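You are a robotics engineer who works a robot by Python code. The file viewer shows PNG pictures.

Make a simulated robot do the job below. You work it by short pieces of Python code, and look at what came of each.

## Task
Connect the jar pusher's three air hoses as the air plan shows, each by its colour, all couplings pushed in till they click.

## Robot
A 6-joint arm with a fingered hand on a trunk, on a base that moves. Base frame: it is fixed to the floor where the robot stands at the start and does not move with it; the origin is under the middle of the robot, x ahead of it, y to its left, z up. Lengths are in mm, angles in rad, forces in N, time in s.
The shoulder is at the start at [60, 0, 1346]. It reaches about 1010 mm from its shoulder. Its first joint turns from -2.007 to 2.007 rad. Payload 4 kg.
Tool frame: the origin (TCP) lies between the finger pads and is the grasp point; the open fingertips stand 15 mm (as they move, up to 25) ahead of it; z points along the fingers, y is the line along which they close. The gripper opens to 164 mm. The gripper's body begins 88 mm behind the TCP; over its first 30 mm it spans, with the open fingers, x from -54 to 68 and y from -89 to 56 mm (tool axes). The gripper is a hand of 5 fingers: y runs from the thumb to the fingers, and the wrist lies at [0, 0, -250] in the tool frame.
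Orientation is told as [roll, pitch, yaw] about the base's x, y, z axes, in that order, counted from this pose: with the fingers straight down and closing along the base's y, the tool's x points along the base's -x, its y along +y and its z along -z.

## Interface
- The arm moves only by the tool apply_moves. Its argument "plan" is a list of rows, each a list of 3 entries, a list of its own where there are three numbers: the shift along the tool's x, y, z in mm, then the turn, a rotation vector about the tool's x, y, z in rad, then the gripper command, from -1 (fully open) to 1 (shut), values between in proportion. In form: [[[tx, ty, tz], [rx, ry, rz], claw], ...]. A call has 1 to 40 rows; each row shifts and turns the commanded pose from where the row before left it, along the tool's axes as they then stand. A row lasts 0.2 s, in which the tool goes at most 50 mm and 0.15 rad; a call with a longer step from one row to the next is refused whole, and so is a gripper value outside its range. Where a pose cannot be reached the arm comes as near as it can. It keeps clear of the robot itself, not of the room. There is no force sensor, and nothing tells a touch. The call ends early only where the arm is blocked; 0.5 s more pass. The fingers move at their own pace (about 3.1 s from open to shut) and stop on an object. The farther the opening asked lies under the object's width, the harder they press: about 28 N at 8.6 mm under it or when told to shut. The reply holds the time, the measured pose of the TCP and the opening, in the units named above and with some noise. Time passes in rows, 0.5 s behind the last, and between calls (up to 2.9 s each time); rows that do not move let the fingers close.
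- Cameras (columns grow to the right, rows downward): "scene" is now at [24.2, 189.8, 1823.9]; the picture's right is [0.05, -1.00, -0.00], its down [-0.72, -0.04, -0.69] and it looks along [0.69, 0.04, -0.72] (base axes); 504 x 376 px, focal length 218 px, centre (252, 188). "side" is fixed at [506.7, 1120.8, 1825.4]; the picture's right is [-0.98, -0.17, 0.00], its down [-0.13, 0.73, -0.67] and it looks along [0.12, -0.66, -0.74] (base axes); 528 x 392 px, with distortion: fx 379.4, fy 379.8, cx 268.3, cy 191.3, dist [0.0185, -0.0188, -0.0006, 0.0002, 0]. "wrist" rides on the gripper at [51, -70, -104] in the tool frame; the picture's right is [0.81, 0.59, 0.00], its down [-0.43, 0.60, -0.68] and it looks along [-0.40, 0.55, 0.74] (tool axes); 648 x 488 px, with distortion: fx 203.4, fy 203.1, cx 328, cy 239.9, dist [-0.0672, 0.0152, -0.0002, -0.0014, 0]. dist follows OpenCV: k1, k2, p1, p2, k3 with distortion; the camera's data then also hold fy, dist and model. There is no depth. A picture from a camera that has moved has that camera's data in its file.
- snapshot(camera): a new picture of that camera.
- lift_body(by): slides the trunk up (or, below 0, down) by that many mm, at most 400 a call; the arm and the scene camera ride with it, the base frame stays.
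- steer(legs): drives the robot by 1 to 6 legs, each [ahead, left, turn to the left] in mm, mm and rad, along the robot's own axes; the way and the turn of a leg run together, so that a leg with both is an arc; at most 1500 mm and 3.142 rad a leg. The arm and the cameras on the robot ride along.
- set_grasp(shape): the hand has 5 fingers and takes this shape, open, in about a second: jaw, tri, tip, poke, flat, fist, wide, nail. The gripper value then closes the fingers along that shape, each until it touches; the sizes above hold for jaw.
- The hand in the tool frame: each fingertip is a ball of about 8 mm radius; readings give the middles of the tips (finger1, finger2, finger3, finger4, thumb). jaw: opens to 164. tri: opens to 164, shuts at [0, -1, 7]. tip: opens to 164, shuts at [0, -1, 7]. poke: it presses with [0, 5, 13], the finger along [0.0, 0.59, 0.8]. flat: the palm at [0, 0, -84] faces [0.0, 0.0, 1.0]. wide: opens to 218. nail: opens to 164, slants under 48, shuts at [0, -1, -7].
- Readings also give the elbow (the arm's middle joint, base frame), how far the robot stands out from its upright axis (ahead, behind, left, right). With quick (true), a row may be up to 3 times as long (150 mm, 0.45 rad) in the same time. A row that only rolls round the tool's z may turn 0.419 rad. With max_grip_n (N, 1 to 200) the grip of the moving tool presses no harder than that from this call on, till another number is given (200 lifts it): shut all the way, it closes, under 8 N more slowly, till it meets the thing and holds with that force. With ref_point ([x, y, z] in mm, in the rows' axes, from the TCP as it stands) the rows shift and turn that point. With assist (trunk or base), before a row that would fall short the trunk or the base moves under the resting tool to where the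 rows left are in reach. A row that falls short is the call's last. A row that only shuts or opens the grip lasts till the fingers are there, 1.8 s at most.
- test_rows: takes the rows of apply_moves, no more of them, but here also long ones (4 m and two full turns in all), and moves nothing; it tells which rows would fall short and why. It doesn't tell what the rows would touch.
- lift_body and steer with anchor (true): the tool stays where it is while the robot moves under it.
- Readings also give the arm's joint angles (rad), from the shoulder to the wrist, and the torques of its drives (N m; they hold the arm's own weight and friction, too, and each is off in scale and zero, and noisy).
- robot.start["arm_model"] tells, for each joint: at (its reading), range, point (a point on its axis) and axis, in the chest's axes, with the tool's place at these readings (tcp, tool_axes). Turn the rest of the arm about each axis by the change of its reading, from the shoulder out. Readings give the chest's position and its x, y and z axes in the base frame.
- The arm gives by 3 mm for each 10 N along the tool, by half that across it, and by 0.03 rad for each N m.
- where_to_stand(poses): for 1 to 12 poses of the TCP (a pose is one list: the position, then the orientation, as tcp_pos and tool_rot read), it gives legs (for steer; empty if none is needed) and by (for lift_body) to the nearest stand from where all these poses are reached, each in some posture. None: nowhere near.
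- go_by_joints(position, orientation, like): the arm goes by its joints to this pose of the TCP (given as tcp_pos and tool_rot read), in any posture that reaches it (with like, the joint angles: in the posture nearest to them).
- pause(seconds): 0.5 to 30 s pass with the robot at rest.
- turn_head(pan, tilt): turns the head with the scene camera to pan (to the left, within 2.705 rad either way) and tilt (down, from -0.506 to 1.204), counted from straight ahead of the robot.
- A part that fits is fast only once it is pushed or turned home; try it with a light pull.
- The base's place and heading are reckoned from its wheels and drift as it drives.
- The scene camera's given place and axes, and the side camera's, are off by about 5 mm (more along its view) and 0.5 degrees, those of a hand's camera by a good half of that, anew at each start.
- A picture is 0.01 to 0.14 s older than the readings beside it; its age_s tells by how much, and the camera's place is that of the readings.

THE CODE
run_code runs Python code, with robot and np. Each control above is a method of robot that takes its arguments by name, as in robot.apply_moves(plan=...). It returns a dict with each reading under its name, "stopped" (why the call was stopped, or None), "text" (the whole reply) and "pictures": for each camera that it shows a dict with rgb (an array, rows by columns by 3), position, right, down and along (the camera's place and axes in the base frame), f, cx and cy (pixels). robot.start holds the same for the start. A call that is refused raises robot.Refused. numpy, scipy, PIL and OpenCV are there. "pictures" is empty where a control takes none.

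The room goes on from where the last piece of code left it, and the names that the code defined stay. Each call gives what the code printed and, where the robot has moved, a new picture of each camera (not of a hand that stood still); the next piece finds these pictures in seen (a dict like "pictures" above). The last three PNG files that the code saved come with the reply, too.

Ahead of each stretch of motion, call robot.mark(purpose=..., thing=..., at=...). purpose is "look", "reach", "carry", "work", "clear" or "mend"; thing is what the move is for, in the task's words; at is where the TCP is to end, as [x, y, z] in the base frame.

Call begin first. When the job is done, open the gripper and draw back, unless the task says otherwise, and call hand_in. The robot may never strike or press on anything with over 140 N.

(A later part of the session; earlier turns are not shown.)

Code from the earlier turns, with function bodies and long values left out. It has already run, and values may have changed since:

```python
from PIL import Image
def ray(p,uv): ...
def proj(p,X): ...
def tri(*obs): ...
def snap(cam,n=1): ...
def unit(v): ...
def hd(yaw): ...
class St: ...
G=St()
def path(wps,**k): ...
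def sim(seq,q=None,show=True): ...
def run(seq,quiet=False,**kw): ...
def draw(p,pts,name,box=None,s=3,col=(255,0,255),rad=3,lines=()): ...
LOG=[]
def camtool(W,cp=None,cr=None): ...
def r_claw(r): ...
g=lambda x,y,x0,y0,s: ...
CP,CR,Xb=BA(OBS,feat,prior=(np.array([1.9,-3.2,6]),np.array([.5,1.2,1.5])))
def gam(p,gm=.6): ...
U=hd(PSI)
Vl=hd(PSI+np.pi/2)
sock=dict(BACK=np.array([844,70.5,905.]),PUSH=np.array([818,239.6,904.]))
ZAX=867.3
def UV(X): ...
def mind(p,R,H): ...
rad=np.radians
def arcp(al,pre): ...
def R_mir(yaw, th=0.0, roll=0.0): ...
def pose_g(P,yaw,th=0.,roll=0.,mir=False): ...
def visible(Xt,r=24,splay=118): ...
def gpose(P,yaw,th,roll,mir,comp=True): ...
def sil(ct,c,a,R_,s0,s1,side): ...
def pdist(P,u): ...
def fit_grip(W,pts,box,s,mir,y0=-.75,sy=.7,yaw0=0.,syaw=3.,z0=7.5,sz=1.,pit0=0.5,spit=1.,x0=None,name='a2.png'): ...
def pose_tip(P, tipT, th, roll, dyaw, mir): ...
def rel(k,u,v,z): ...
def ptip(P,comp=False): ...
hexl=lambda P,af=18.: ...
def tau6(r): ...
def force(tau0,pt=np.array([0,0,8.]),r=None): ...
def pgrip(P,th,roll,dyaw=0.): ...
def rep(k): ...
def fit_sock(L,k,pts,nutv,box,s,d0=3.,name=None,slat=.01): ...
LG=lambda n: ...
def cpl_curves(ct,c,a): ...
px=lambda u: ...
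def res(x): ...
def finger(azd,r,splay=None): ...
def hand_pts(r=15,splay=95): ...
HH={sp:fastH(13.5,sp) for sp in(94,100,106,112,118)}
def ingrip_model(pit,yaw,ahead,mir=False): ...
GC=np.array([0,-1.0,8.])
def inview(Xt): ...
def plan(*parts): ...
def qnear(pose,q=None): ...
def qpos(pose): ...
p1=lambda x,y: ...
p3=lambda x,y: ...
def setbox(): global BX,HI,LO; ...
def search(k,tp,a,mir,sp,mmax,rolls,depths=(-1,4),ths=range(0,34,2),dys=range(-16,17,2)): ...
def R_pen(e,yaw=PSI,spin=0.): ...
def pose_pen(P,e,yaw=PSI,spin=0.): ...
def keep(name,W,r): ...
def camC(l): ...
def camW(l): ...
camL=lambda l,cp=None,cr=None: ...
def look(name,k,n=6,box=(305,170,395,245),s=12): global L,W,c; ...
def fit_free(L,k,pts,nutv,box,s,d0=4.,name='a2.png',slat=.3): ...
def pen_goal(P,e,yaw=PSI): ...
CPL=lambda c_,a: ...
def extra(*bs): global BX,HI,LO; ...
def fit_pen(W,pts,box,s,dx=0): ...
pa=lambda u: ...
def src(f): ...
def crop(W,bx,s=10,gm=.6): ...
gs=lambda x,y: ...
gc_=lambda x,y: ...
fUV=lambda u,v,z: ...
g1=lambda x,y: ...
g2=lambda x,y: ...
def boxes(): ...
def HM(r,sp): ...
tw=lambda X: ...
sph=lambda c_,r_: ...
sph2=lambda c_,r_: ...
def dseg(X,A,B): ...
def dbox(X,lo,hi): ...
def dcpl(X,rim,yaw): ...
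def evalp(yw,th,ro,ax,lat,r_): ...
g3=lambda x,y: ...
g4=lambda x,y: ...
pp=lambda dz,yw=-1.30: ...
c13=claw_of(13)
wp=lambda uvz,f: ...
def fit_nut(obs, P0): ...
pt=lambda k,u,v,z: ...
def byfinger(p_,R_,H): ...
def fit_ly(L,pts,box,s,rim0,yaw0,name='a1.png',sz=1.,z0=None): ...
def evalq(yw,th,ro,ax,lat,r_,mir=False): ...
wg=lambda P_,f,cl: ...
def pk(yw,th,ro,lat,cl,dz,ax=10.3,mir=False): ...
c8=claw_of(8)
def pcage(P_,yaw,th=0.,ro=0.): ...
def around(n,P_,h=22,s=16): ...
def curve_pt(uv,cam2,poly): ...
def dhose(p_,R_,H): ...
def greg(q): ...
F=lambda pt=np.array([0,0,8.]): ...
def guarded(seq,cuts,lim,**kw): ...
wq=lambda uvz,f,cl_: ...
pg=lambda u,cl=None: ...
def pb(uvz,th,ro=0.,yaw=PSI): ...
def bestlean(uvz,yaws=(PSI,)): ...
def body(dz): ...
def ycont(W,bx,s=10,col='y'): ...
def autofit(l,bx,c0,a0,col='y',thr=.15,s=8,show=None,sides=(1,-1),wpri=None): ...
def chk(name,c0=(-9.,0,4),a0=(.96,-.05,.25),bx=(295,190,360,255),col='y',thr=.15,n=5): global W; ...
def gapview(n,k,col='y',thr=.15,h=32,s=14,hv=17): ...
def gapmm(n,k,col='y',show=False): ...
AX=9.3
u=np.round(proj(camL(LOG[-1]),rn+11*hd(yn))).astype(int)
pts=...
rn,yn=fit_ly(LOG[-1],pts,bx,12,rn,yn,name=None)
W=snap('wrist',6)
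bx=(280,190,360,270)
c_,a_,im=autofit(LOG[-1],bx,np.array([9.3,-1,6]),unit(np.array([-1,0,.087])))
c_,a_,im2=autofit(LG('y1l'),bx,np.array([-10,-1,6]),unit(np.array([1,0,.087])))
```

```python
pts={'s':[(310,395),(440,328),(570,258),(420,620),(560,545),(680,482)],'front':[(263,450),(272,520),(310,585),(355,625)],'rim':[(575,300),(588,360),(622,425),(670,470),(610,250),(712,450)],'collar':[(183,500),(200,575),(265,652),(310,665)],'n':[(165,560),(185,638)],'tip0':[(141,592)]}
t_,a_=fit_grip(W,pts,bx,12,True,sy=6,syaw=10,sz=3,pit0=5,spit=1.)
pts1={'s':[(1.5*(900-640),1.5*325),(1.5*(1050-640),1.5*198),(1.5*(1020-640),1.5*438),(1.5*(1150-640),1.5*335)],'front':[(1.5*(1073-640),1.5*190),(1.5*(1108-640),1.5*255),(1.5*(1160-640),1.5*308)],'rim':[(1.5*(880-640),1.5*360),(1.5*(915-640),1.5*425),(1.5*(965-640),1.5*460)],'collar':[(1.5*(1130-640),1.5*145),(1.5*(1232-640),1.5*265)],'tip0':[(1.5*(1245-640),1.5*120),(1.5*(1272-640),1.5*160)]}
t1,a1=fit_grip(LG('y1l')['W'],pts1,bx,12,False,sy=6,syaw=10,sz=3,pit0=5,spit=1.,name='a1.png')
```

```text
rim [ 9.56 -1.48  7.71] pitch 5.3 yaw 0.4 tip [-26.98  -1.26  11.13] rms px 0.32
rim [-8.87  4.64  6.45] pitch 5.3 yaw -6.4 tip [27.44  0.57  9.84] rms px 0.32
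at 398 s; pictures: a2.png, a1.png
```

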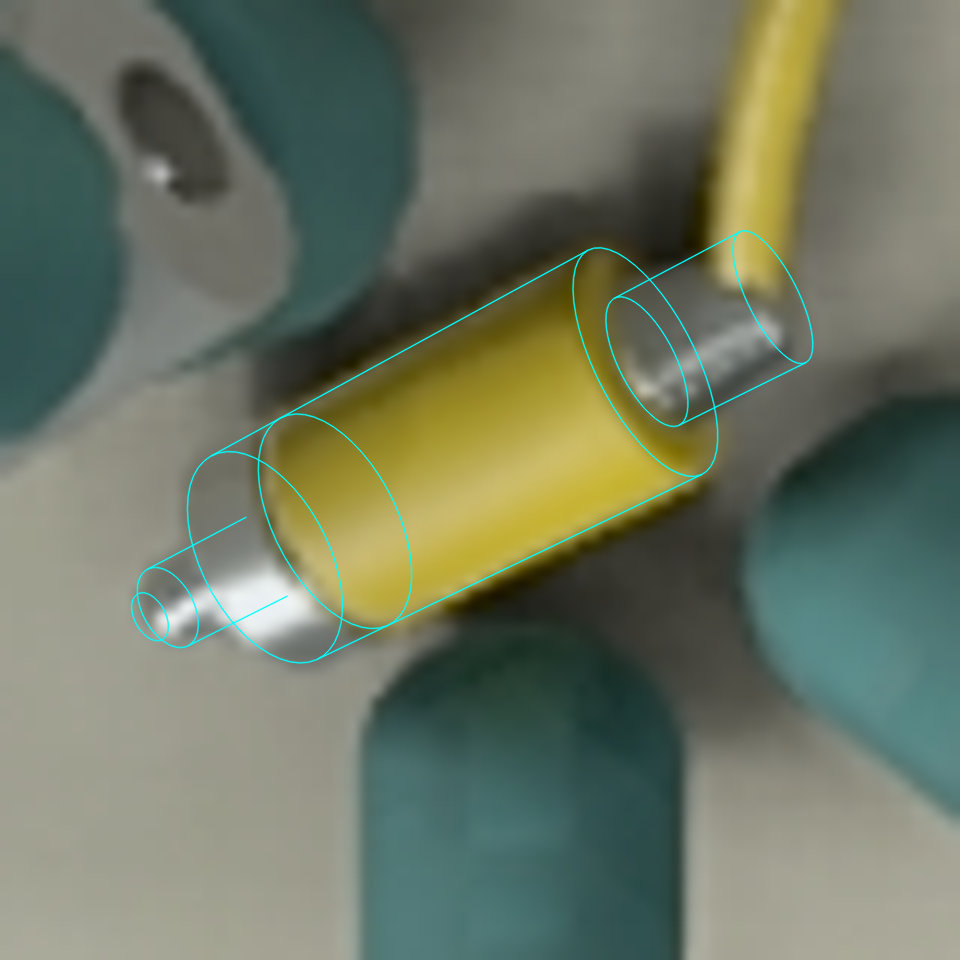

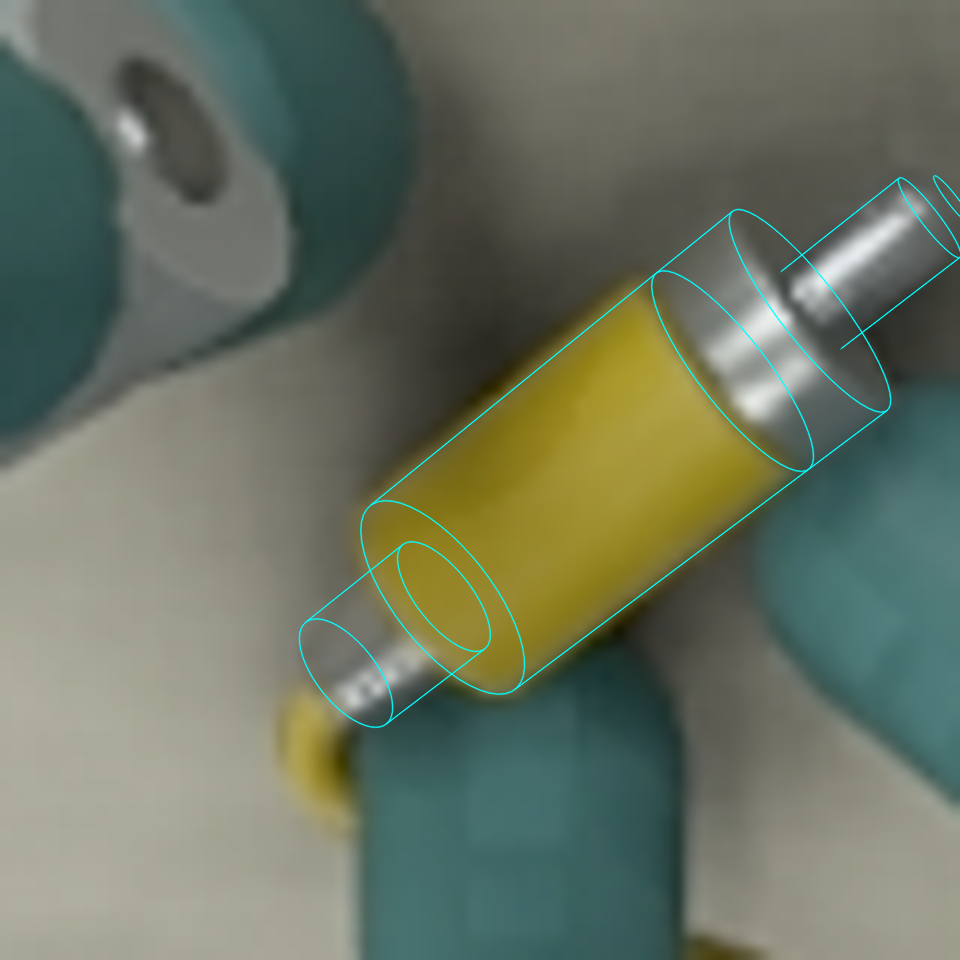

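```python
P_=lambda cl,dz:pk(yn,5,0,0,cl,dz,ax=AX,mir=True)
run([P_(r_claw(20),-3.7),P_(r_claw(17),-4.0),P_(c13,-4.3),P_(c13,-4.3),P_(c13,-4.3)],max_grip_n=12)
W=snap('wrist',1); W=snap('wrist',6); keep('y4d',W,G.r); print(F())
Image.fromarray(crop(W,bx,12,.7)).save('a1.png')
```

```text
t 399.8 p [607.  524.9 875.4] err [0.2 1.6 4.4] rot err mrad [-6.  -3.4 -1.5] open 22.3
 tips [[99.2, -31.9, 1.0], [8.3, 12.3, 3.9], [-7.6, 11.7, 3.1], [-90.1, -28.8, 5.1], [0.0, -12.6, 4.0]]
 q [-0.881, 0.56, 0.0, 2.122, 0.136, 0.401, -2.454] tau [0.09, -18.72, 1.1, -3.78, 0.3, -0.43, -0.11]
[-0.54  1.8  -3.45]
at 400 s; pictures: scene, wrist, side, a1.png
```

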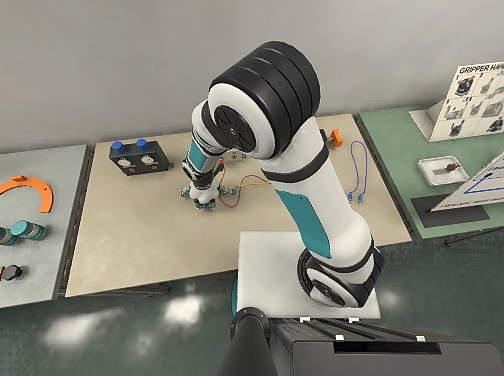

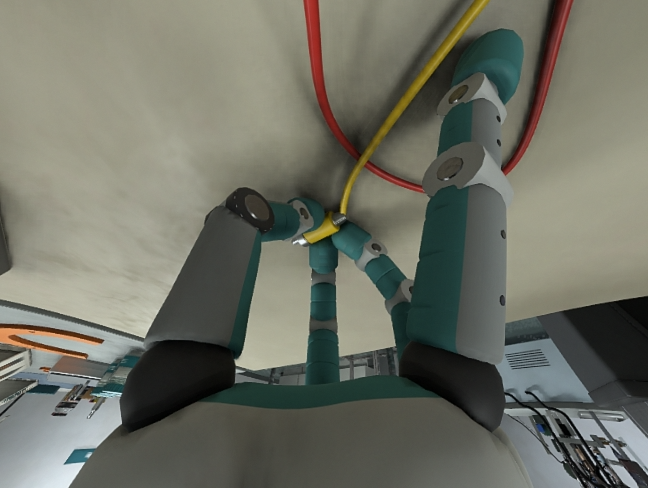

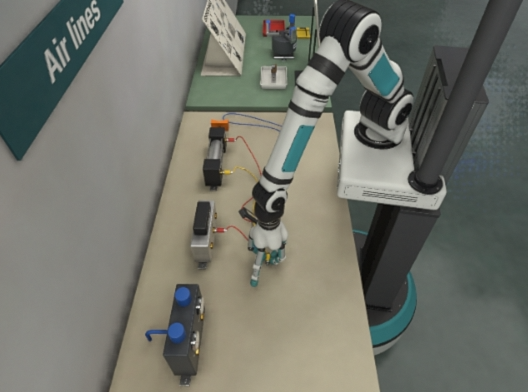

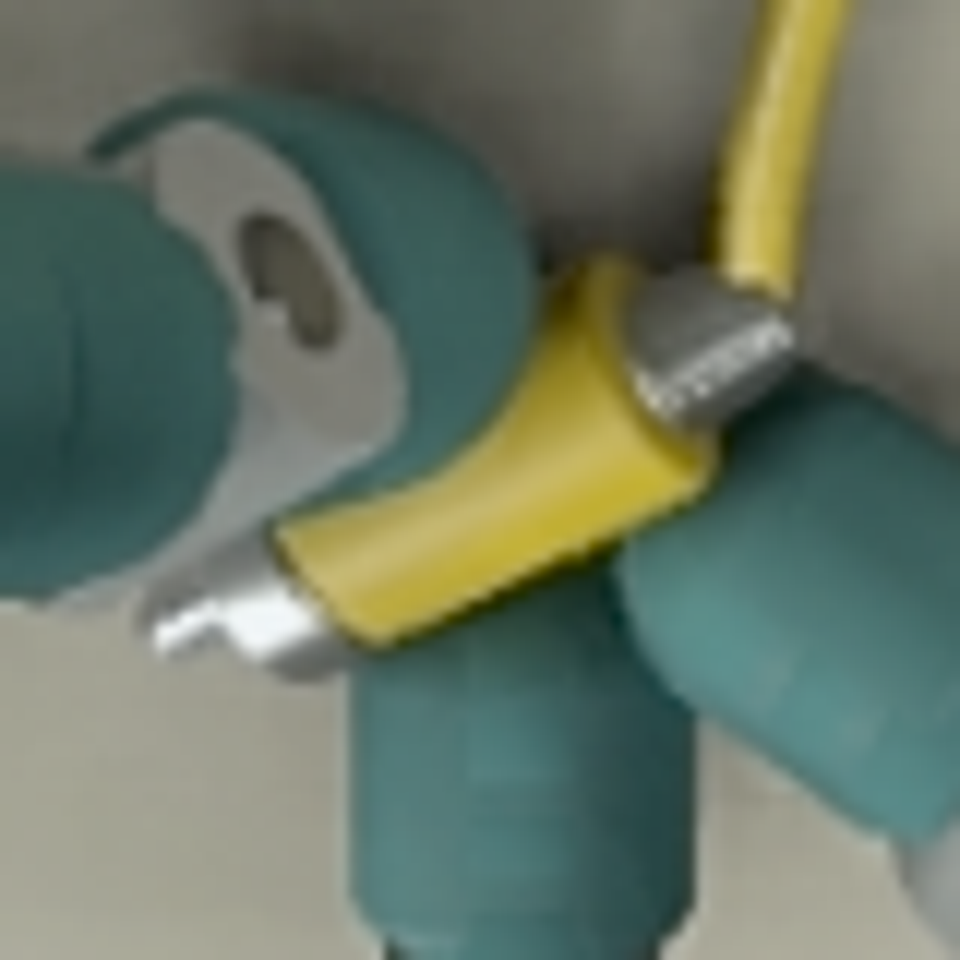

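```python
MIR=True
robot.mark(purpose='carry',thing='yellow coupling to valve port B',at=(sock['B']-30*U).tolist())
s0=[P_(c8,-3.6),P_(c8,-1.5)]
def pm(uvz,yaw,th,ro,cl=None): return (*pose_g(fUV(*uvz),yaw,rad(th),rad(ro),True),c8 if cl is None else cl)
seq=plan(lambda:s0,lambda:path([P_(c8,12),pm((695,400,910),1.35,7,-6),pm((722,345,925),.7,10,-20)],v=22,w=.11,ramp=2)); sim(seq)
print([int(mind(p,R,HH[100])[0]) for p,R,c in seq])
run(seq,max_grip_n=10)
W=snap('wrist',1); W=snap('wrist',6); keep('y4e',W,G.r); print(F())
Image.fromarray(crop(W,bx,12,.7)).save('a1.png')
```

```text
rows 14 end q [-0.5   0.4   2.25  0.81  0.53 -2.46] min margins [1.07 0.71 0.31 2.05 0.89 0.51] max step [0.04 0.03 0.02 0.08 0.04 0.03]
[-6, -4, 2, 14, 25, 31, 33, 34, 35, 36, 34, 26, 21, 19]
t 403.0 p [659.6 454.3 935.4] err [1.3 1.6 2.7] rot err mrad [-2.9 -1.  -1.3] open 20.4
 tips [[95.5, -29.0, 3.4], [7.8, 10.9, 4.4], [-8.9, 10.8, 4.7], [-88.6, -29.6, 5.4], [0.0, -12.6, 4.0]]
 q [-0.506, 0.387, 0.0, 2.25, 0.796, 0.532, -2.435] tau [0.04, -17.22, 0.88, -4.82, 0.16, -0.07, -0.25]
[ 0.04 -0.36 -0.12]
at 403 s; pictures: scene, wrist, side, a1.png
```

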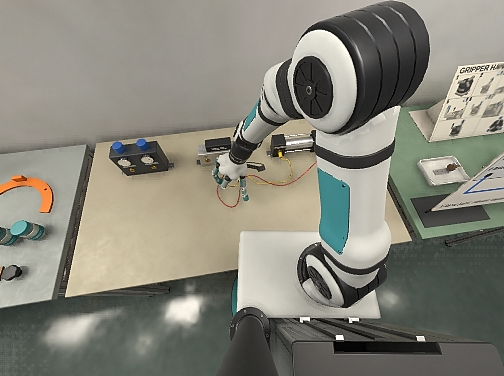

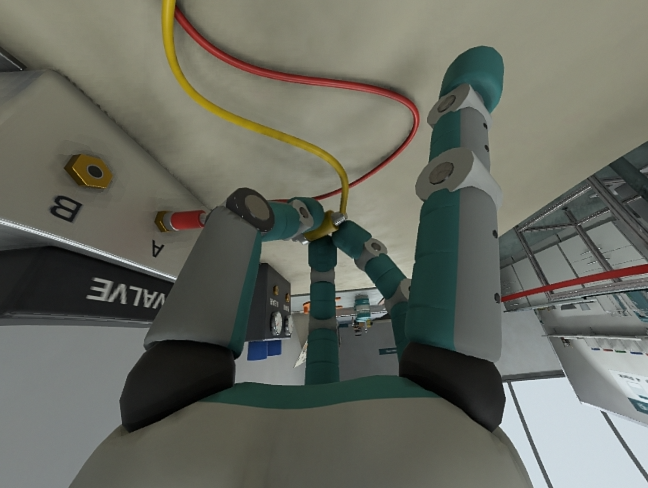

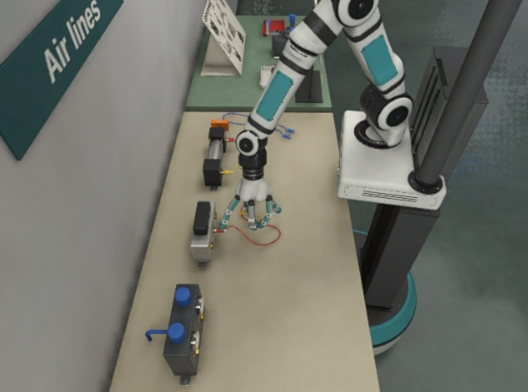

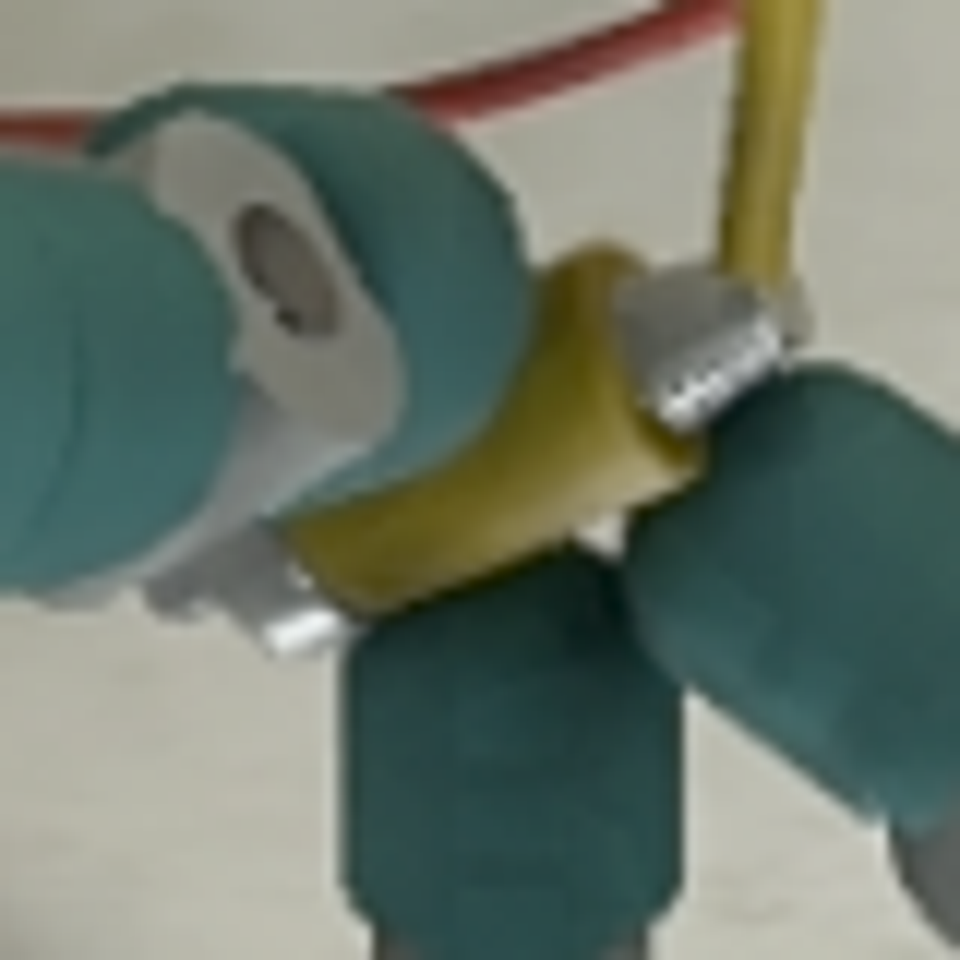

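```python
pts={'s':[(400,600),(500,556),(600,511),(680,478),(562,262)],'front':[(285,535),(310,580),(355,612)],'rim':[(560,310),(575,375),(612,440),(660,475),(600,241),(703,450)],'collar':[(222,595),(262,645),(300,660)],'n':[(185,616)],'tip0':[(148,595)],'bbase':[(612,305),(632,375),(675,428)]}
t_,a_=fit_grip(W,pts,bx,12,True,y0=-1.4,sy=.7,syaw=6,sz=3,pit0=10,spit=8.)
pts4={'s':[(420,625),(520,575),(620,522),(690,485),(575,262)],'front':[(280,535),(310,590),(360,635)],'rim':[(572,310),(590,380),(625,440),(670,475),(612,250),(720,455)],'collar':[(232,630),(265,668),(310,682)],'n':[(180,655)],'tip0':[(143,615)],'bbase':[(622,305),(635,375),(680,430)]}
fit_grip(LG('y4d')['W'],pts4,bx,12,True,y0=-1.4,sy=.7,syaw=6,sz=3,pit0=10,spit=8.,name='a3.png')
l=LG('y4e'); u=np.round(proj(camL(l),sock['B'])).astype(int); bB=(int(u[0]-35),int(u[1]-35),int(u[0]+35),int(u[1]+35)); print(bB)
draw(gam(camL(l),.6),[],'a1.png',bB,14,lines=[hexl(sock['B'],16),hexl(sock['B']+5*U,16)],col=(0,255,255))
print([np.round((proj(camL(l),p)-np.array(bB[:2])+.5)*14-.5).tolist() for p in hexl(sock['B'],16)[:6]])
```

```text
rim [ 9.22 -1.57  7.85] pitch 8.7 yaw 0.6 tip [-27.05  -1.21  13.39] rms px 0.61
rim [ 9.86 -1.69  6.7 ] pitch 5.0 yaw 0.9 tip [-26.7   -1.14   9.89] rms px 0.47
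(62, 141, 132, 211)
[[387.0, 674.0], [654.0, 711.0], [740.0, 543.0], [587.0, 327.0], [308.0, 256.0], [190.0, 435.0]]
at 403 s; pictures: a2.png, a3.png, a1.png
```

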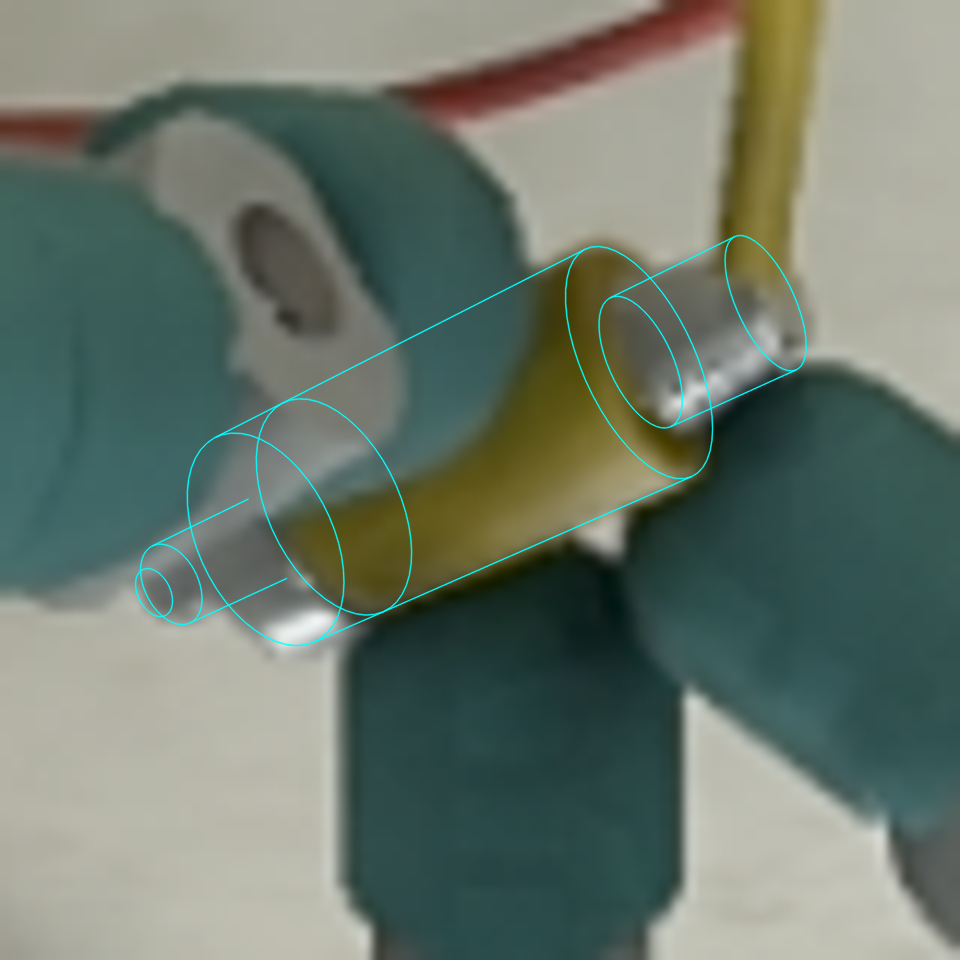

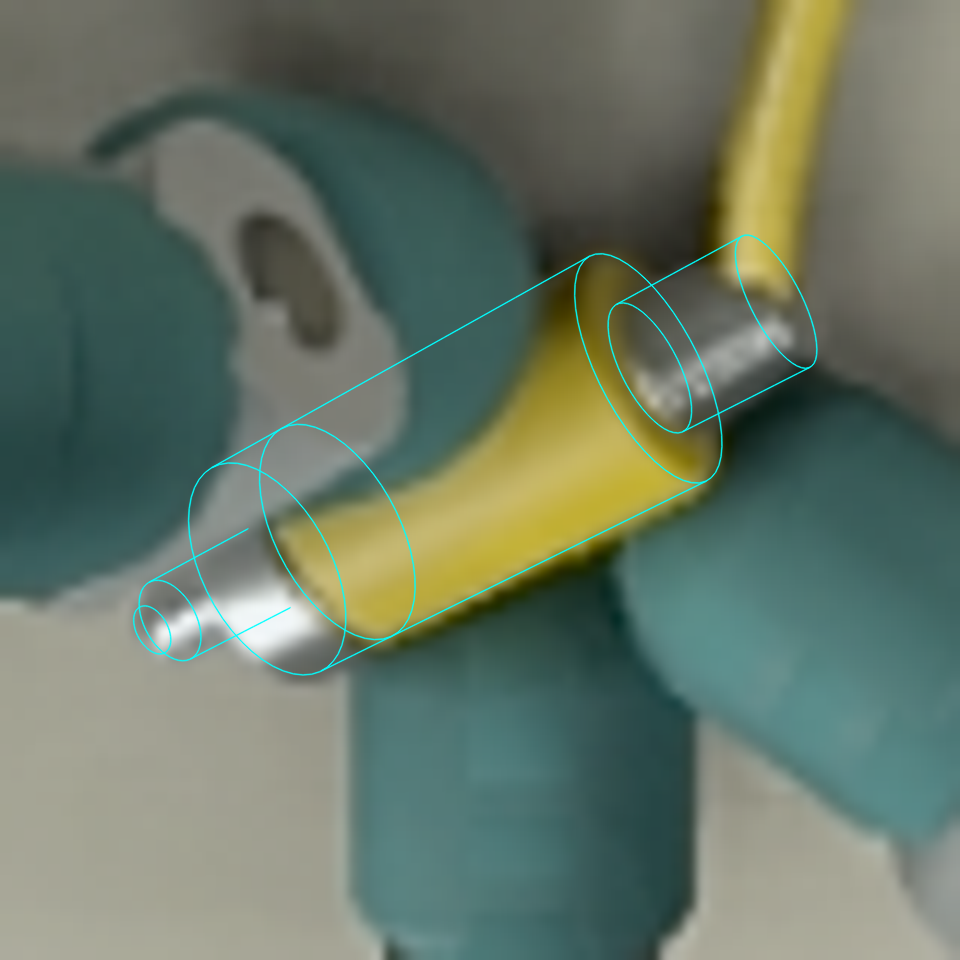

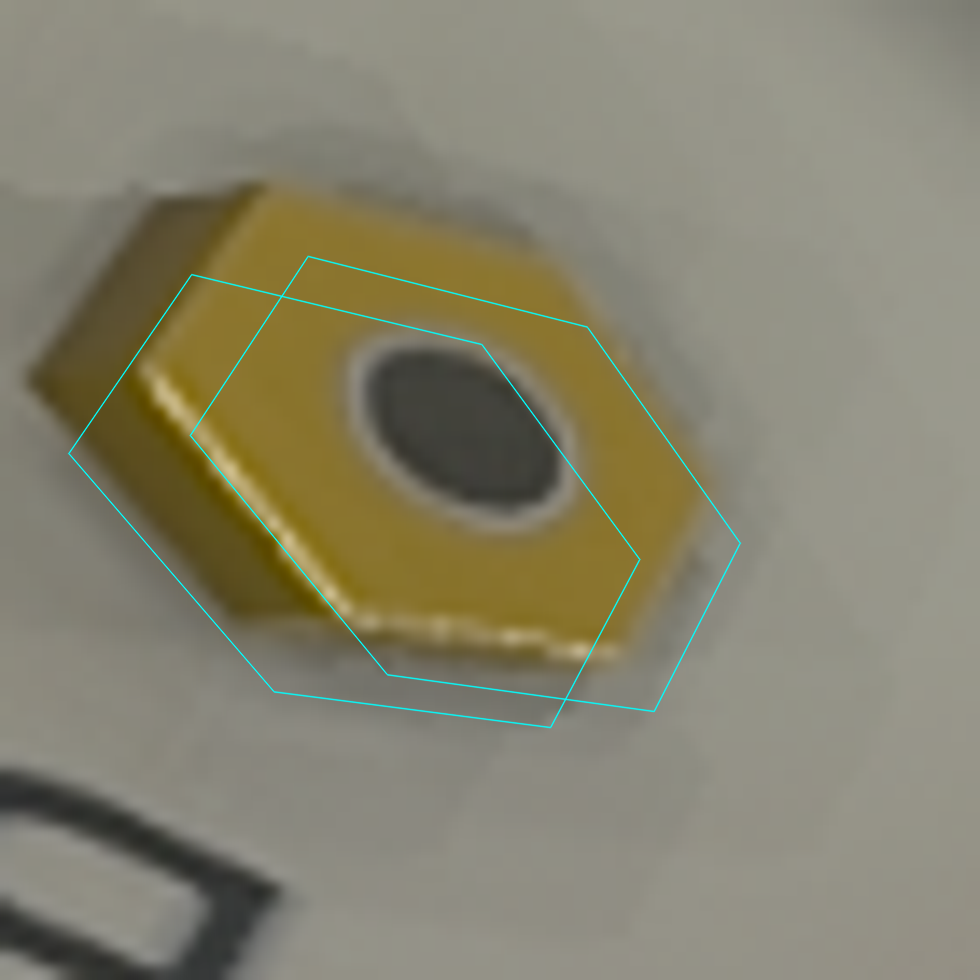

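```python
obsB=[('y4e',bB[:2],14,{(0,0):(348,615),(1,0):(624,657),(2,0):(720,480),(3,0):(556,260),(4,0):(266,182),(5,0):(140,367),(4,5):(158,203),(5,5):(27,382),(0,5):(235,620)})]
PB=fit_nut(obsB,sock['B']); print(UV(PB))
l=LG('y4e'); cm=camL(l); print('cam rel',UV(cm['position'])-UV(PB),'meas-cmd',UV(l['p']-l['pc']),UV(l['p']+l['R']@CP-cm['position']))
tipT,aT=fit_grip(W,pts,bx,12,True,y0=-1.0,sy=.5,syaw=6,sz=3,pit0=10,spit=8.)
sock['B0']=sock['B'].copy(); sock['B']=PB
for sp in (94,100):
    print(sp,search('B',tipT,aT,True,sp,3.,range(-60,-20,2),depths=(-1,4),ths=range(0,20),dys=range(-8,9)))
    print(sp,search('B',tipT,aT,True,sp,5.,range(-60,-20,2),depths=(-1,4),ths=range(0,20),dys=range(-8,9)))
# where the other nuts appear
for k in ('A','P'):
    print(k,proj(cm,sock[k]))
Image.fromarray(crop(W,(140,195,215,250),14,.6)).save('a1.png')
```

```text
shift [-1.13 -2.4  -0.93] rms 0.31 sd [0.67 0.32 0.45]
[841.65 294.34 901.65]
cam rel [-129.99  -66.38   89.37] meas-cmd [1.5  1.35 2.65] [1.32 1.55 3.  ]
rim [ 8.94 -1.2   8.42] pitch 8.4 yaw 0.4 tip [-27.37  -0.93  13.78] rms px 0.61
94 (2.7, 'f4/valve', 'th', 10, 'ro', -32, 'dy', 3, 'mis', 3.0)
94 (4.3, 'f4/valve', 'th', 10, 'ro', -28, 'dy', 5, 'mis', 4.8)
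100 (7.4, 'f4/valve', 'th', 11, 'ro', -34, 'dy', 1, 'mis', 2.7)
100 (7.6, 'f1/table', 'th', 12, 'ro', -32, 'dy', 2, 'mis', 3.9)
A [171.37 223.78]
P [211.99 249.74]
at 403 s; pictures: a2.png, a1.png
```

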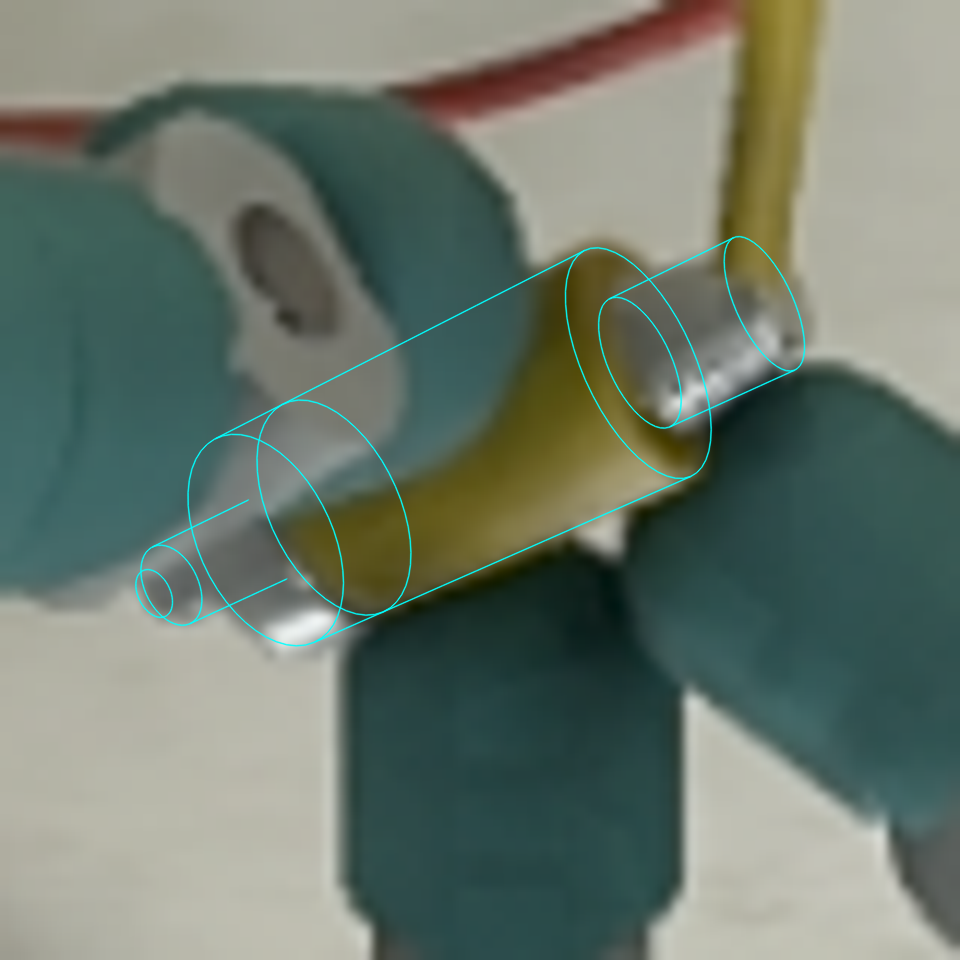

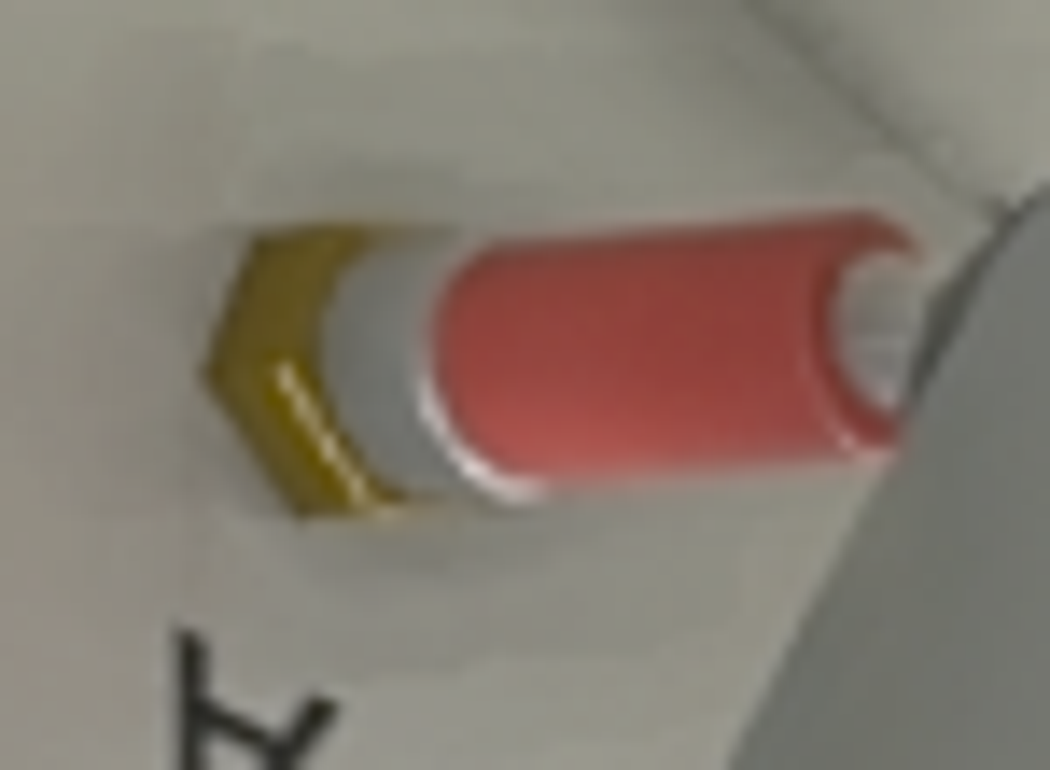

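```python
ORI=(rad(10),rad(-36),rad(2)); MIR=True
def pt_(k,u,v,z,cl=None): return (*ptip(rel(k,u,v,z)),G.claw if cl is None else cl)
R_=pt_('B',0,0,0)[1]; print('mis',np.degrees(UV(R_@aT)[1:]))
wp=[pm((735,298,922),.32,10,-30),pt_('B',-55,-15,8),pt_('B',-26,-12,3),pt_('B',-9,-5,0)]
seq=path(wp,v=18,w=.09,ramp=2); sim(seq)
def mindS(p,R,H,sh): return mind(p-sh,R,H)
print([(int(m[0]),m[1]) for m in [mindS(p,R,HH[94],-2.4*Vl) for p,R,c in seq]])
for d in (-9,-6,-3,0,4,10): print(d,[mindS(*pt_('B',d,v,0)[:2],HH[94],-2.4*Vl) for v in (0,-5)])
```

```text
mis [-2.19  0.38]
rows 12 end q [-0.22  0.56  2.2   1.39  0.62 -2.68] min margins [1.45 0.7  0.21 1.43 0.8  0.22] max step [0.04 0.04 0.05 0.09 0.02 0.05]
[(15, 'f4/cplA'), (14, 'f4/cplA'), (20, 'f4/cplA'), (19, 'f4/valve'), (15, 'f4/valve'), (12, 'f4/valve'), (8, 'f4/valve'), (12, 'f4/valve'), (13, 'f4/valve'), (11, 'f4/valve'), (6, 'f4/valve'), (4, 'f4/valve')]
-9 [(np.float64(-0.7038842665710945), 'f4/valve'), (np.float64(4.296115733428877), 'f4/valve')]
-6 [(np.float64(-0.7038842665710945), 'f4/valve'), (np.float64(4.296115733428877), 'f4/valve')]
-3 [(np.float64(-0.7038842665710376), 'f4/valve'), (np.float64(4.296115733428877), 'f4/valve')]
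0 [(np.float64(-0.17225423724705102), 'f4/valve'), (np.float64(4.626785852726401), 'f4/valve')]
4 [(np.float64(1.9294599520215066), 'f4/valve'), (np.float64(6.0511096561433995), 'f4/valve')]
10 [(np.float64(0.5470323908252048), 'f3/valve'), (np.float64(0.5470323908253167), 'f3/valve')]
at 403 s; pictures: none, as the robot has not moved
```

```python
for ro in (-28,-32,-36,-40,-44):
    row=[]
    for th,dy in ((8,0),(9,2),(10,2),(10,3),(11,3),(11,4)):
        R_=pose_tip(sock['B'],tipT,rad(th),rad(ro),rad(dy),True)[1]
        m=min(mindS(*pose_tip(sock['B']+d*U,tipT,rad(th),rad(ro),rad(dy),True),HH[94],-2.4*Vl) for d in (-3,0,4))
        row.append('%.1f %s (%.1f,%.1f)'%(m[0],m[1],*np.degrees(UV(R_@aT)[1:])))
    print(ro,' | '.join(row))
```

```text
-28 -3.3 f4/valve (0.6,-0.1) | -1.2 f4/valve (-1.6,-0.2) | -0.7 f4/valve (-2.1,0.7) | 0.2 f4/valve (-3.0,0.2) | 0.6 f4/valve (-3.5,1.1) | 1.5 f4/valve (-4.3,0.6)
-32 -3.2 f4/valve (0.6,-0.1) | -1.2 f4/valve (-1.6,-0.3) | -0.6 f4/valve (-2.2,0.5) | 0.2 f4/valve (-3.0,0.0) | 0.7 f4/valve (-3.5,0.9) | 1.6 f4/valve (-4.4,0.3)
-36 -3.3 f4/valve (0.6,-0.1) | -1.3 f4/valve (-1.6,-0.4) | -0.7 f4/valve (-2.2,0.4) | 0.1 f4/valve (-3.0,-0.2) | 0.7 f4/valve (-3.6,0.6) | 1.5 f4/valve (-4.4,0.0)
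-40 -3.6 f4/valve (0.6,-0.0) | -1.6 f4/valve (-1.6,-0.5) | -0.9 f4/valve (-2.2,0.2) | -0.2 f4/valve (-3.0,-0.4) | 0.5 f4/valve (-3.6,0.4) | 1.2 f4/valve (-4.4,-0.3)
-44 -4.0 f4/valve (0.6,0.0) | -2.1 f4/valve (-1.5,-0.6) | -1.4 f4/valve (-2.2,0.1) | -0.7 f4/valve (-2.9,-0.6) | 0.0 f4/valve (-3.6,0.1) | 0.7 f4/valve (-4.3,-0.6)
at 403 s; pictures: none, as the robot has not moved
```

```python
ORI=(rad(10),rad(-33),rad(2.5))
wp=[pm((735,298,922),.32,10,-29),pt_('B',-55,-15,8),pt_('B',-26,-12,3),pt_('B',-9,-4,0)]
seq=path(wp,v=16,w=.08,ramp=2); sim(seq)
run(seq,max_grip_n=10)
W=snap('wrist',1); W=snap('wrist',8); keep('y4f',W,G.r); print(F())
bx=(255,195,355,275); l=LOG[-1]
Image.fromarray(crop(W,bx,14,.7)).save('a1.png')
cw=G.pc+G.Rc@(tipT-36.7*aT)
draw(gam(camL(l),.7),[],'a2.png',bx,14,lines=[hexl(sock['B'],16),hexl(sock['B']+5*U,16)]+list(cpl_curves(camL(l),cw,G.Rc@aT).values()),col=(0,255,255))
print([np.round((proj(camL(l),p)-np.array(bx[:2])+.5)*14-.5).tolist() for p in hexl(sock['B'],16)[:6]])
```

```text
rows 13 end q [-0.25  0.54  2.2   1.35  0.56 -2.62] min margins [1.45 0.69 0.21 1.44 0.85 0.28] max step [0.04 0.03 0.05 0.08 0.01 0.04]
t 406.1 p [749.8 413.2 912.7] err [2.1 2.3 2.5] rot err mrad [-8.8 -1.2  1.4] open 20.1
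 tips [[95.5, -29.0, 3.4], [9.1, 11.5, 3.7], [-7.3, 11.5, 5.1], [-88.6, -29.6, 5.4], [0.0, -12.6, 4.0]]
 q [-0.262, 0.532, 0.0, 2.197, 1.332, 0.553, -2.594] tau [0.85, -19.13, 0.95, -4.23, 0.16, 0.44, -0.17]
[-1.1  -0.97  1.19]
[[502.0, 842.0], [590.0, 768.0], [560.0, 617.0], [442.0, 528.0], [345.0, 592.0], [375.0, 755.0]]
at 406 s; pictures: scene, wrist, side, a1.png, a2.png
```

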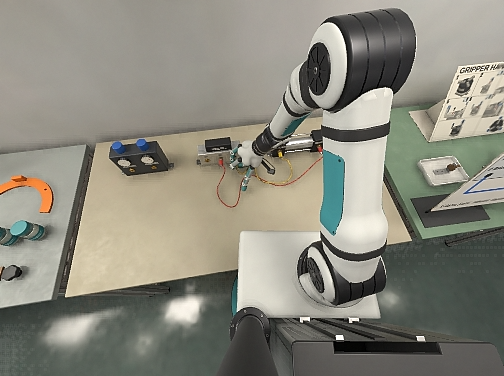

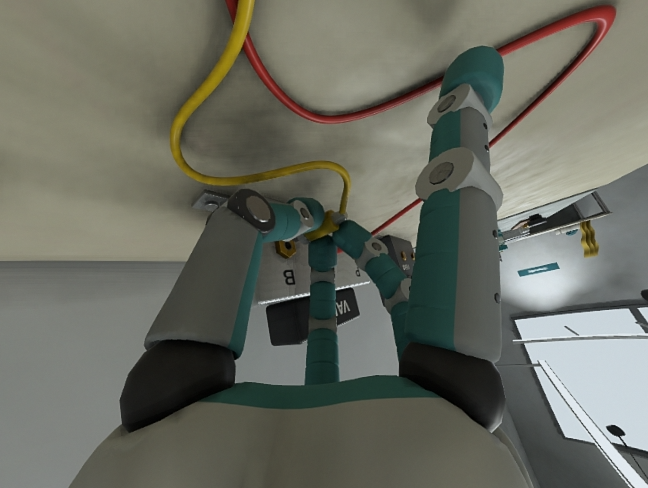

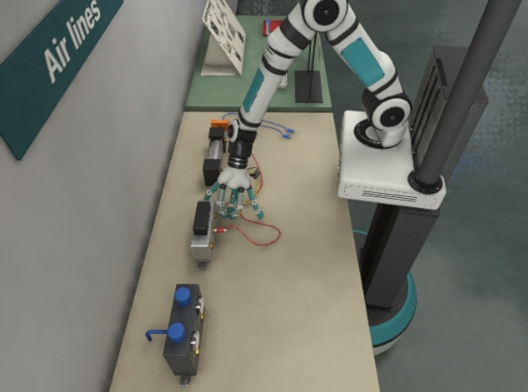

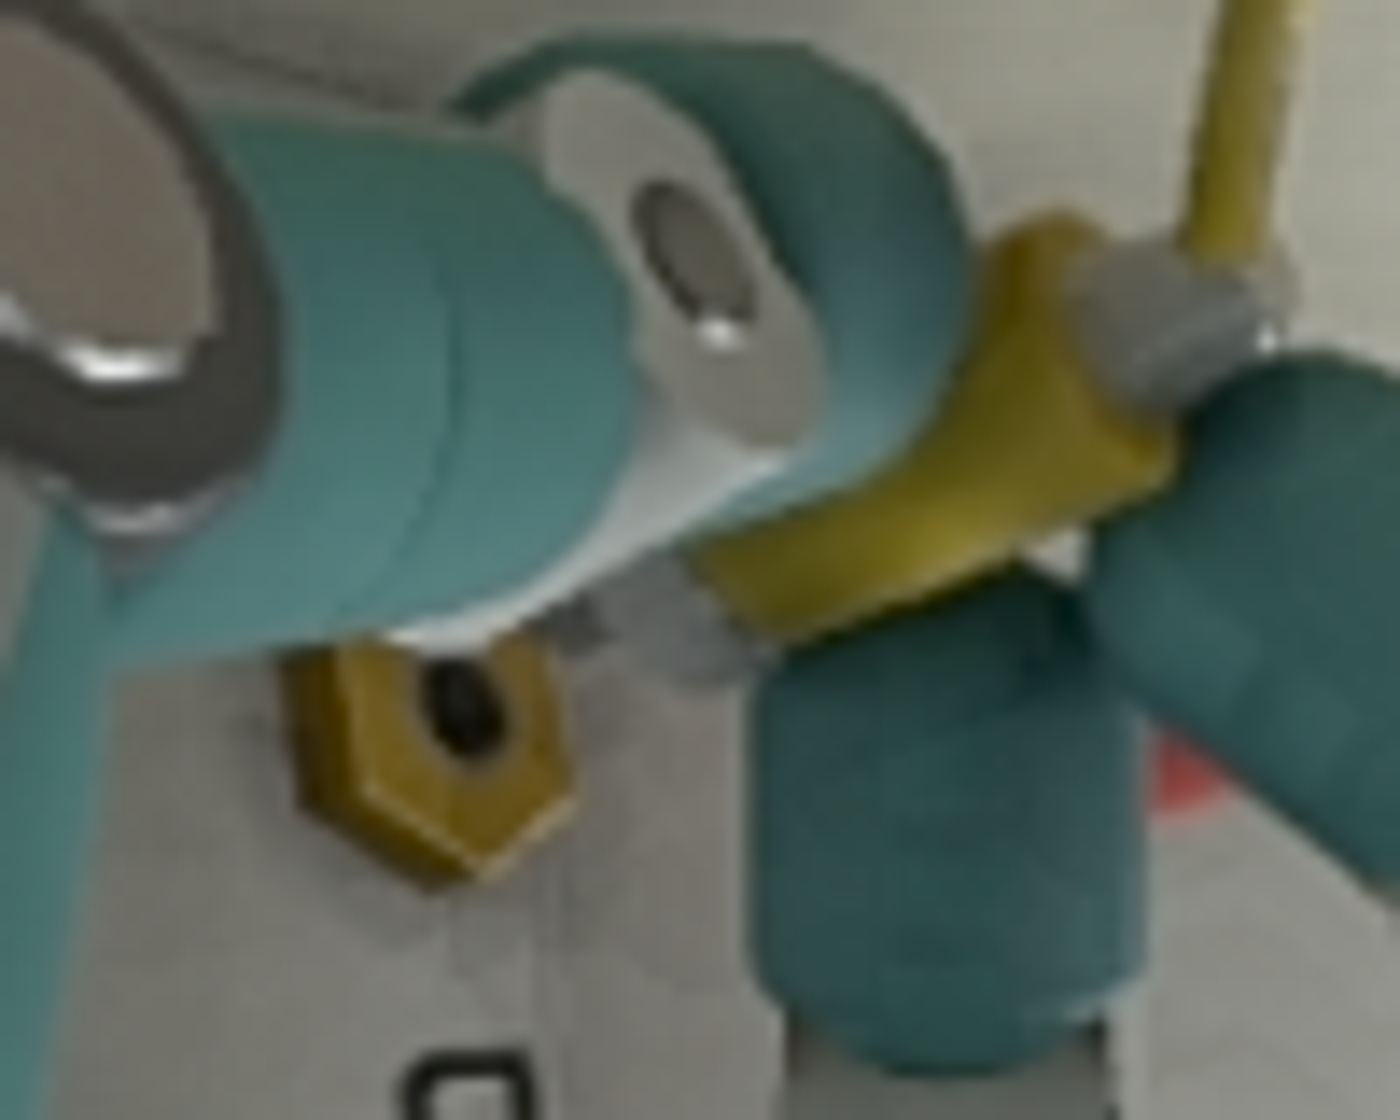

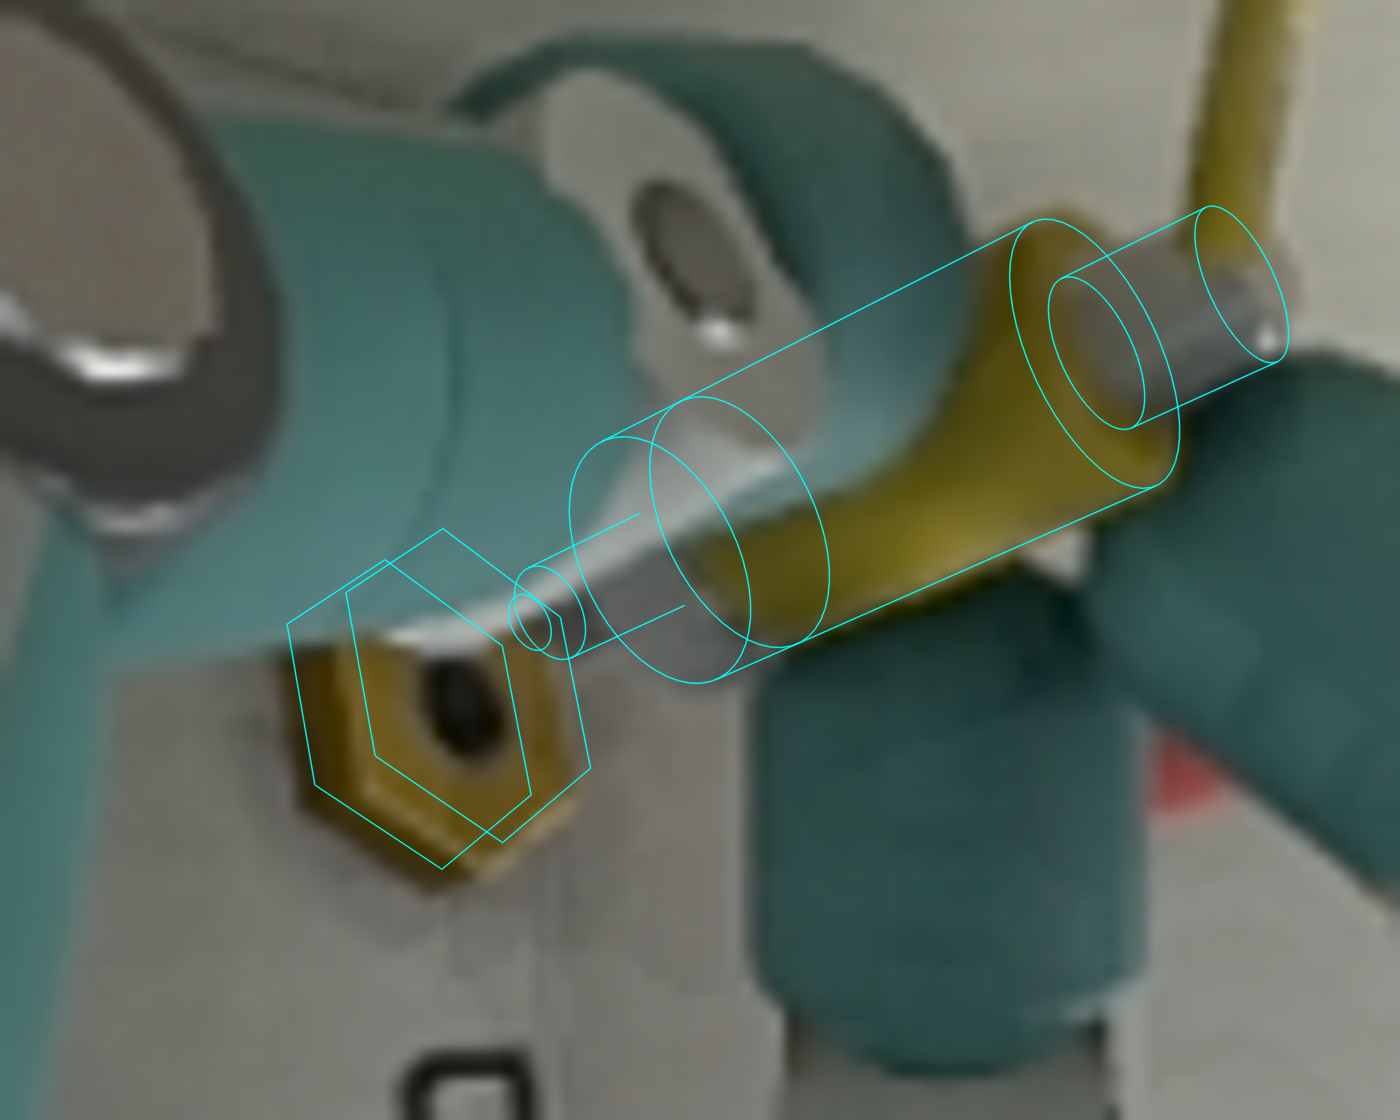

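```python
oF=('y4f',bx[:2],14,{(0,0):(483,880),(1,0):(578,799),(5,0):(363,792),(5,5):(298,805),(0,5):(430,894)})
P1=fit_nut(obsB+[oF],sock['B']); P2=fit_nut([oF],sock['B'])
l=LG('y4f'); cm=camL(l); hc=g(465,708,*bx[:2],14); o,d=ray(cm,hc); print('LOS',UV(d))
le=LG('y4e'); he=g(464,431,*bB[:2],14)
X,e=tri((cm,hc),(camL(le),he)); print('cmd tri',UV(X),e)
cmm=lambda l:camtool(l['W'],l['p']+l['R']@CP,l['R']@CR)
Xm,e=tri((cmm(l),hc),(cmm(le),he)); Xm=l['pc']+l['Rc']@(l['R'].T@(Xm-l['p'])); print('meas tri',UV(Xm),e)
for P in (sock['B'],P1,P2,X,Xm): t=(P-o)@d; print(round(t,1),UV(o+t*d))
print('tip',UV(G.pc+G.Rc@tipT),(G.pc+G.Rc@tipT-o)@d)
```

```text
shift [-0.28 -0.22  0.55] rms 0.97 sd [0.21 0.11 0.13]
shift [ 1.5  -0.01  1.27] rms 0.37 sd [2.02 1.92 0.68]
LOS [ 0.68  0.68 -0.27]
cmd tri [841.12 293.72 902.73] [0.73 0.73]
meas tri [840.41 293.01 903.01] [0.73 0.73]
160.4 [842.33 294.16 902.91]
159.9 [842.   293.83 903.04]
161.1 [842.79 294.62 902.72]
159.3 [841.6  293.43 903.2 ]
158.3 [840.88 292.72 903.49]
tip [832.65 290.34 901.65] 151.55032023135166
at 406 s; pictures: none, as the robot has not moved
```

```python
sock['B']=o+159.5*d
robot.mark(purpose='work',thing='yellow coupling into valve port B',at=pt_('B',19,0,0)[0].tolist())
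seq=[pt_('B',-7.5,-2.8,.5),pt_('B',-5.5,-1,.3),pt_('B',-3.5,0,0),pt_('B',-1.8,0,0),pt_('B',0,0,0),pt_('B',1.8,0,0),pt_('B',3.2,0,0),pt_('B',4,0,0)]
run(seq,max_grip_n=10)
def view2(name,k,bx,s=14,n=7):
    global W
    W=snap('wrist',1); W=snap('wrist',n); keep(name,W,G.r); l=LOG[-1]; print('F',F(),'tip cmd',UV(G.pc+G.Rc@tipT)-UV(sock[k]))
    Image.fromarray(crop(W,bx,s,.6)).save('a1.png')
    cw=G.pc+G.Rc@(tipT-36.7*aT)
    draw(gam(camL(l),.6),[],'a2.png',bx,s,lines=[hexl(sock[k],16),hexl(sock[k]+5*U,16)]+list(cpl_curves(camL(l),cw,G.Rc@aT).values()),col=(0,255,255))
view2('y4g','B',bx)
```

```text
t 408.1 p [761.7 418.4 913.9] err [1.6 2.3 2.2] rot err mrad [-8.8 -1.2  1.4] open 19.7
 tips [[95.5, -29.0, 3.4], [9.8, 10.6, 3.9], [-7.3, 11.5, 5.1], [-88.6, -29.6, 5.4], [-0.4, -11.6, 4.1]]
 q [-0.267, 0.546, 0.0, 2.159, 1.297, 0.559, -2.548] tau [0.83, -19.94, 1.02, -4.64, 0.39, 0.15, -0.23]
F [ 0.45 -0.65  0.12] tip cmd [4. 0. 0.]
at 408 s; pictures: scene, wrist, side, a1.png, a2.png
```

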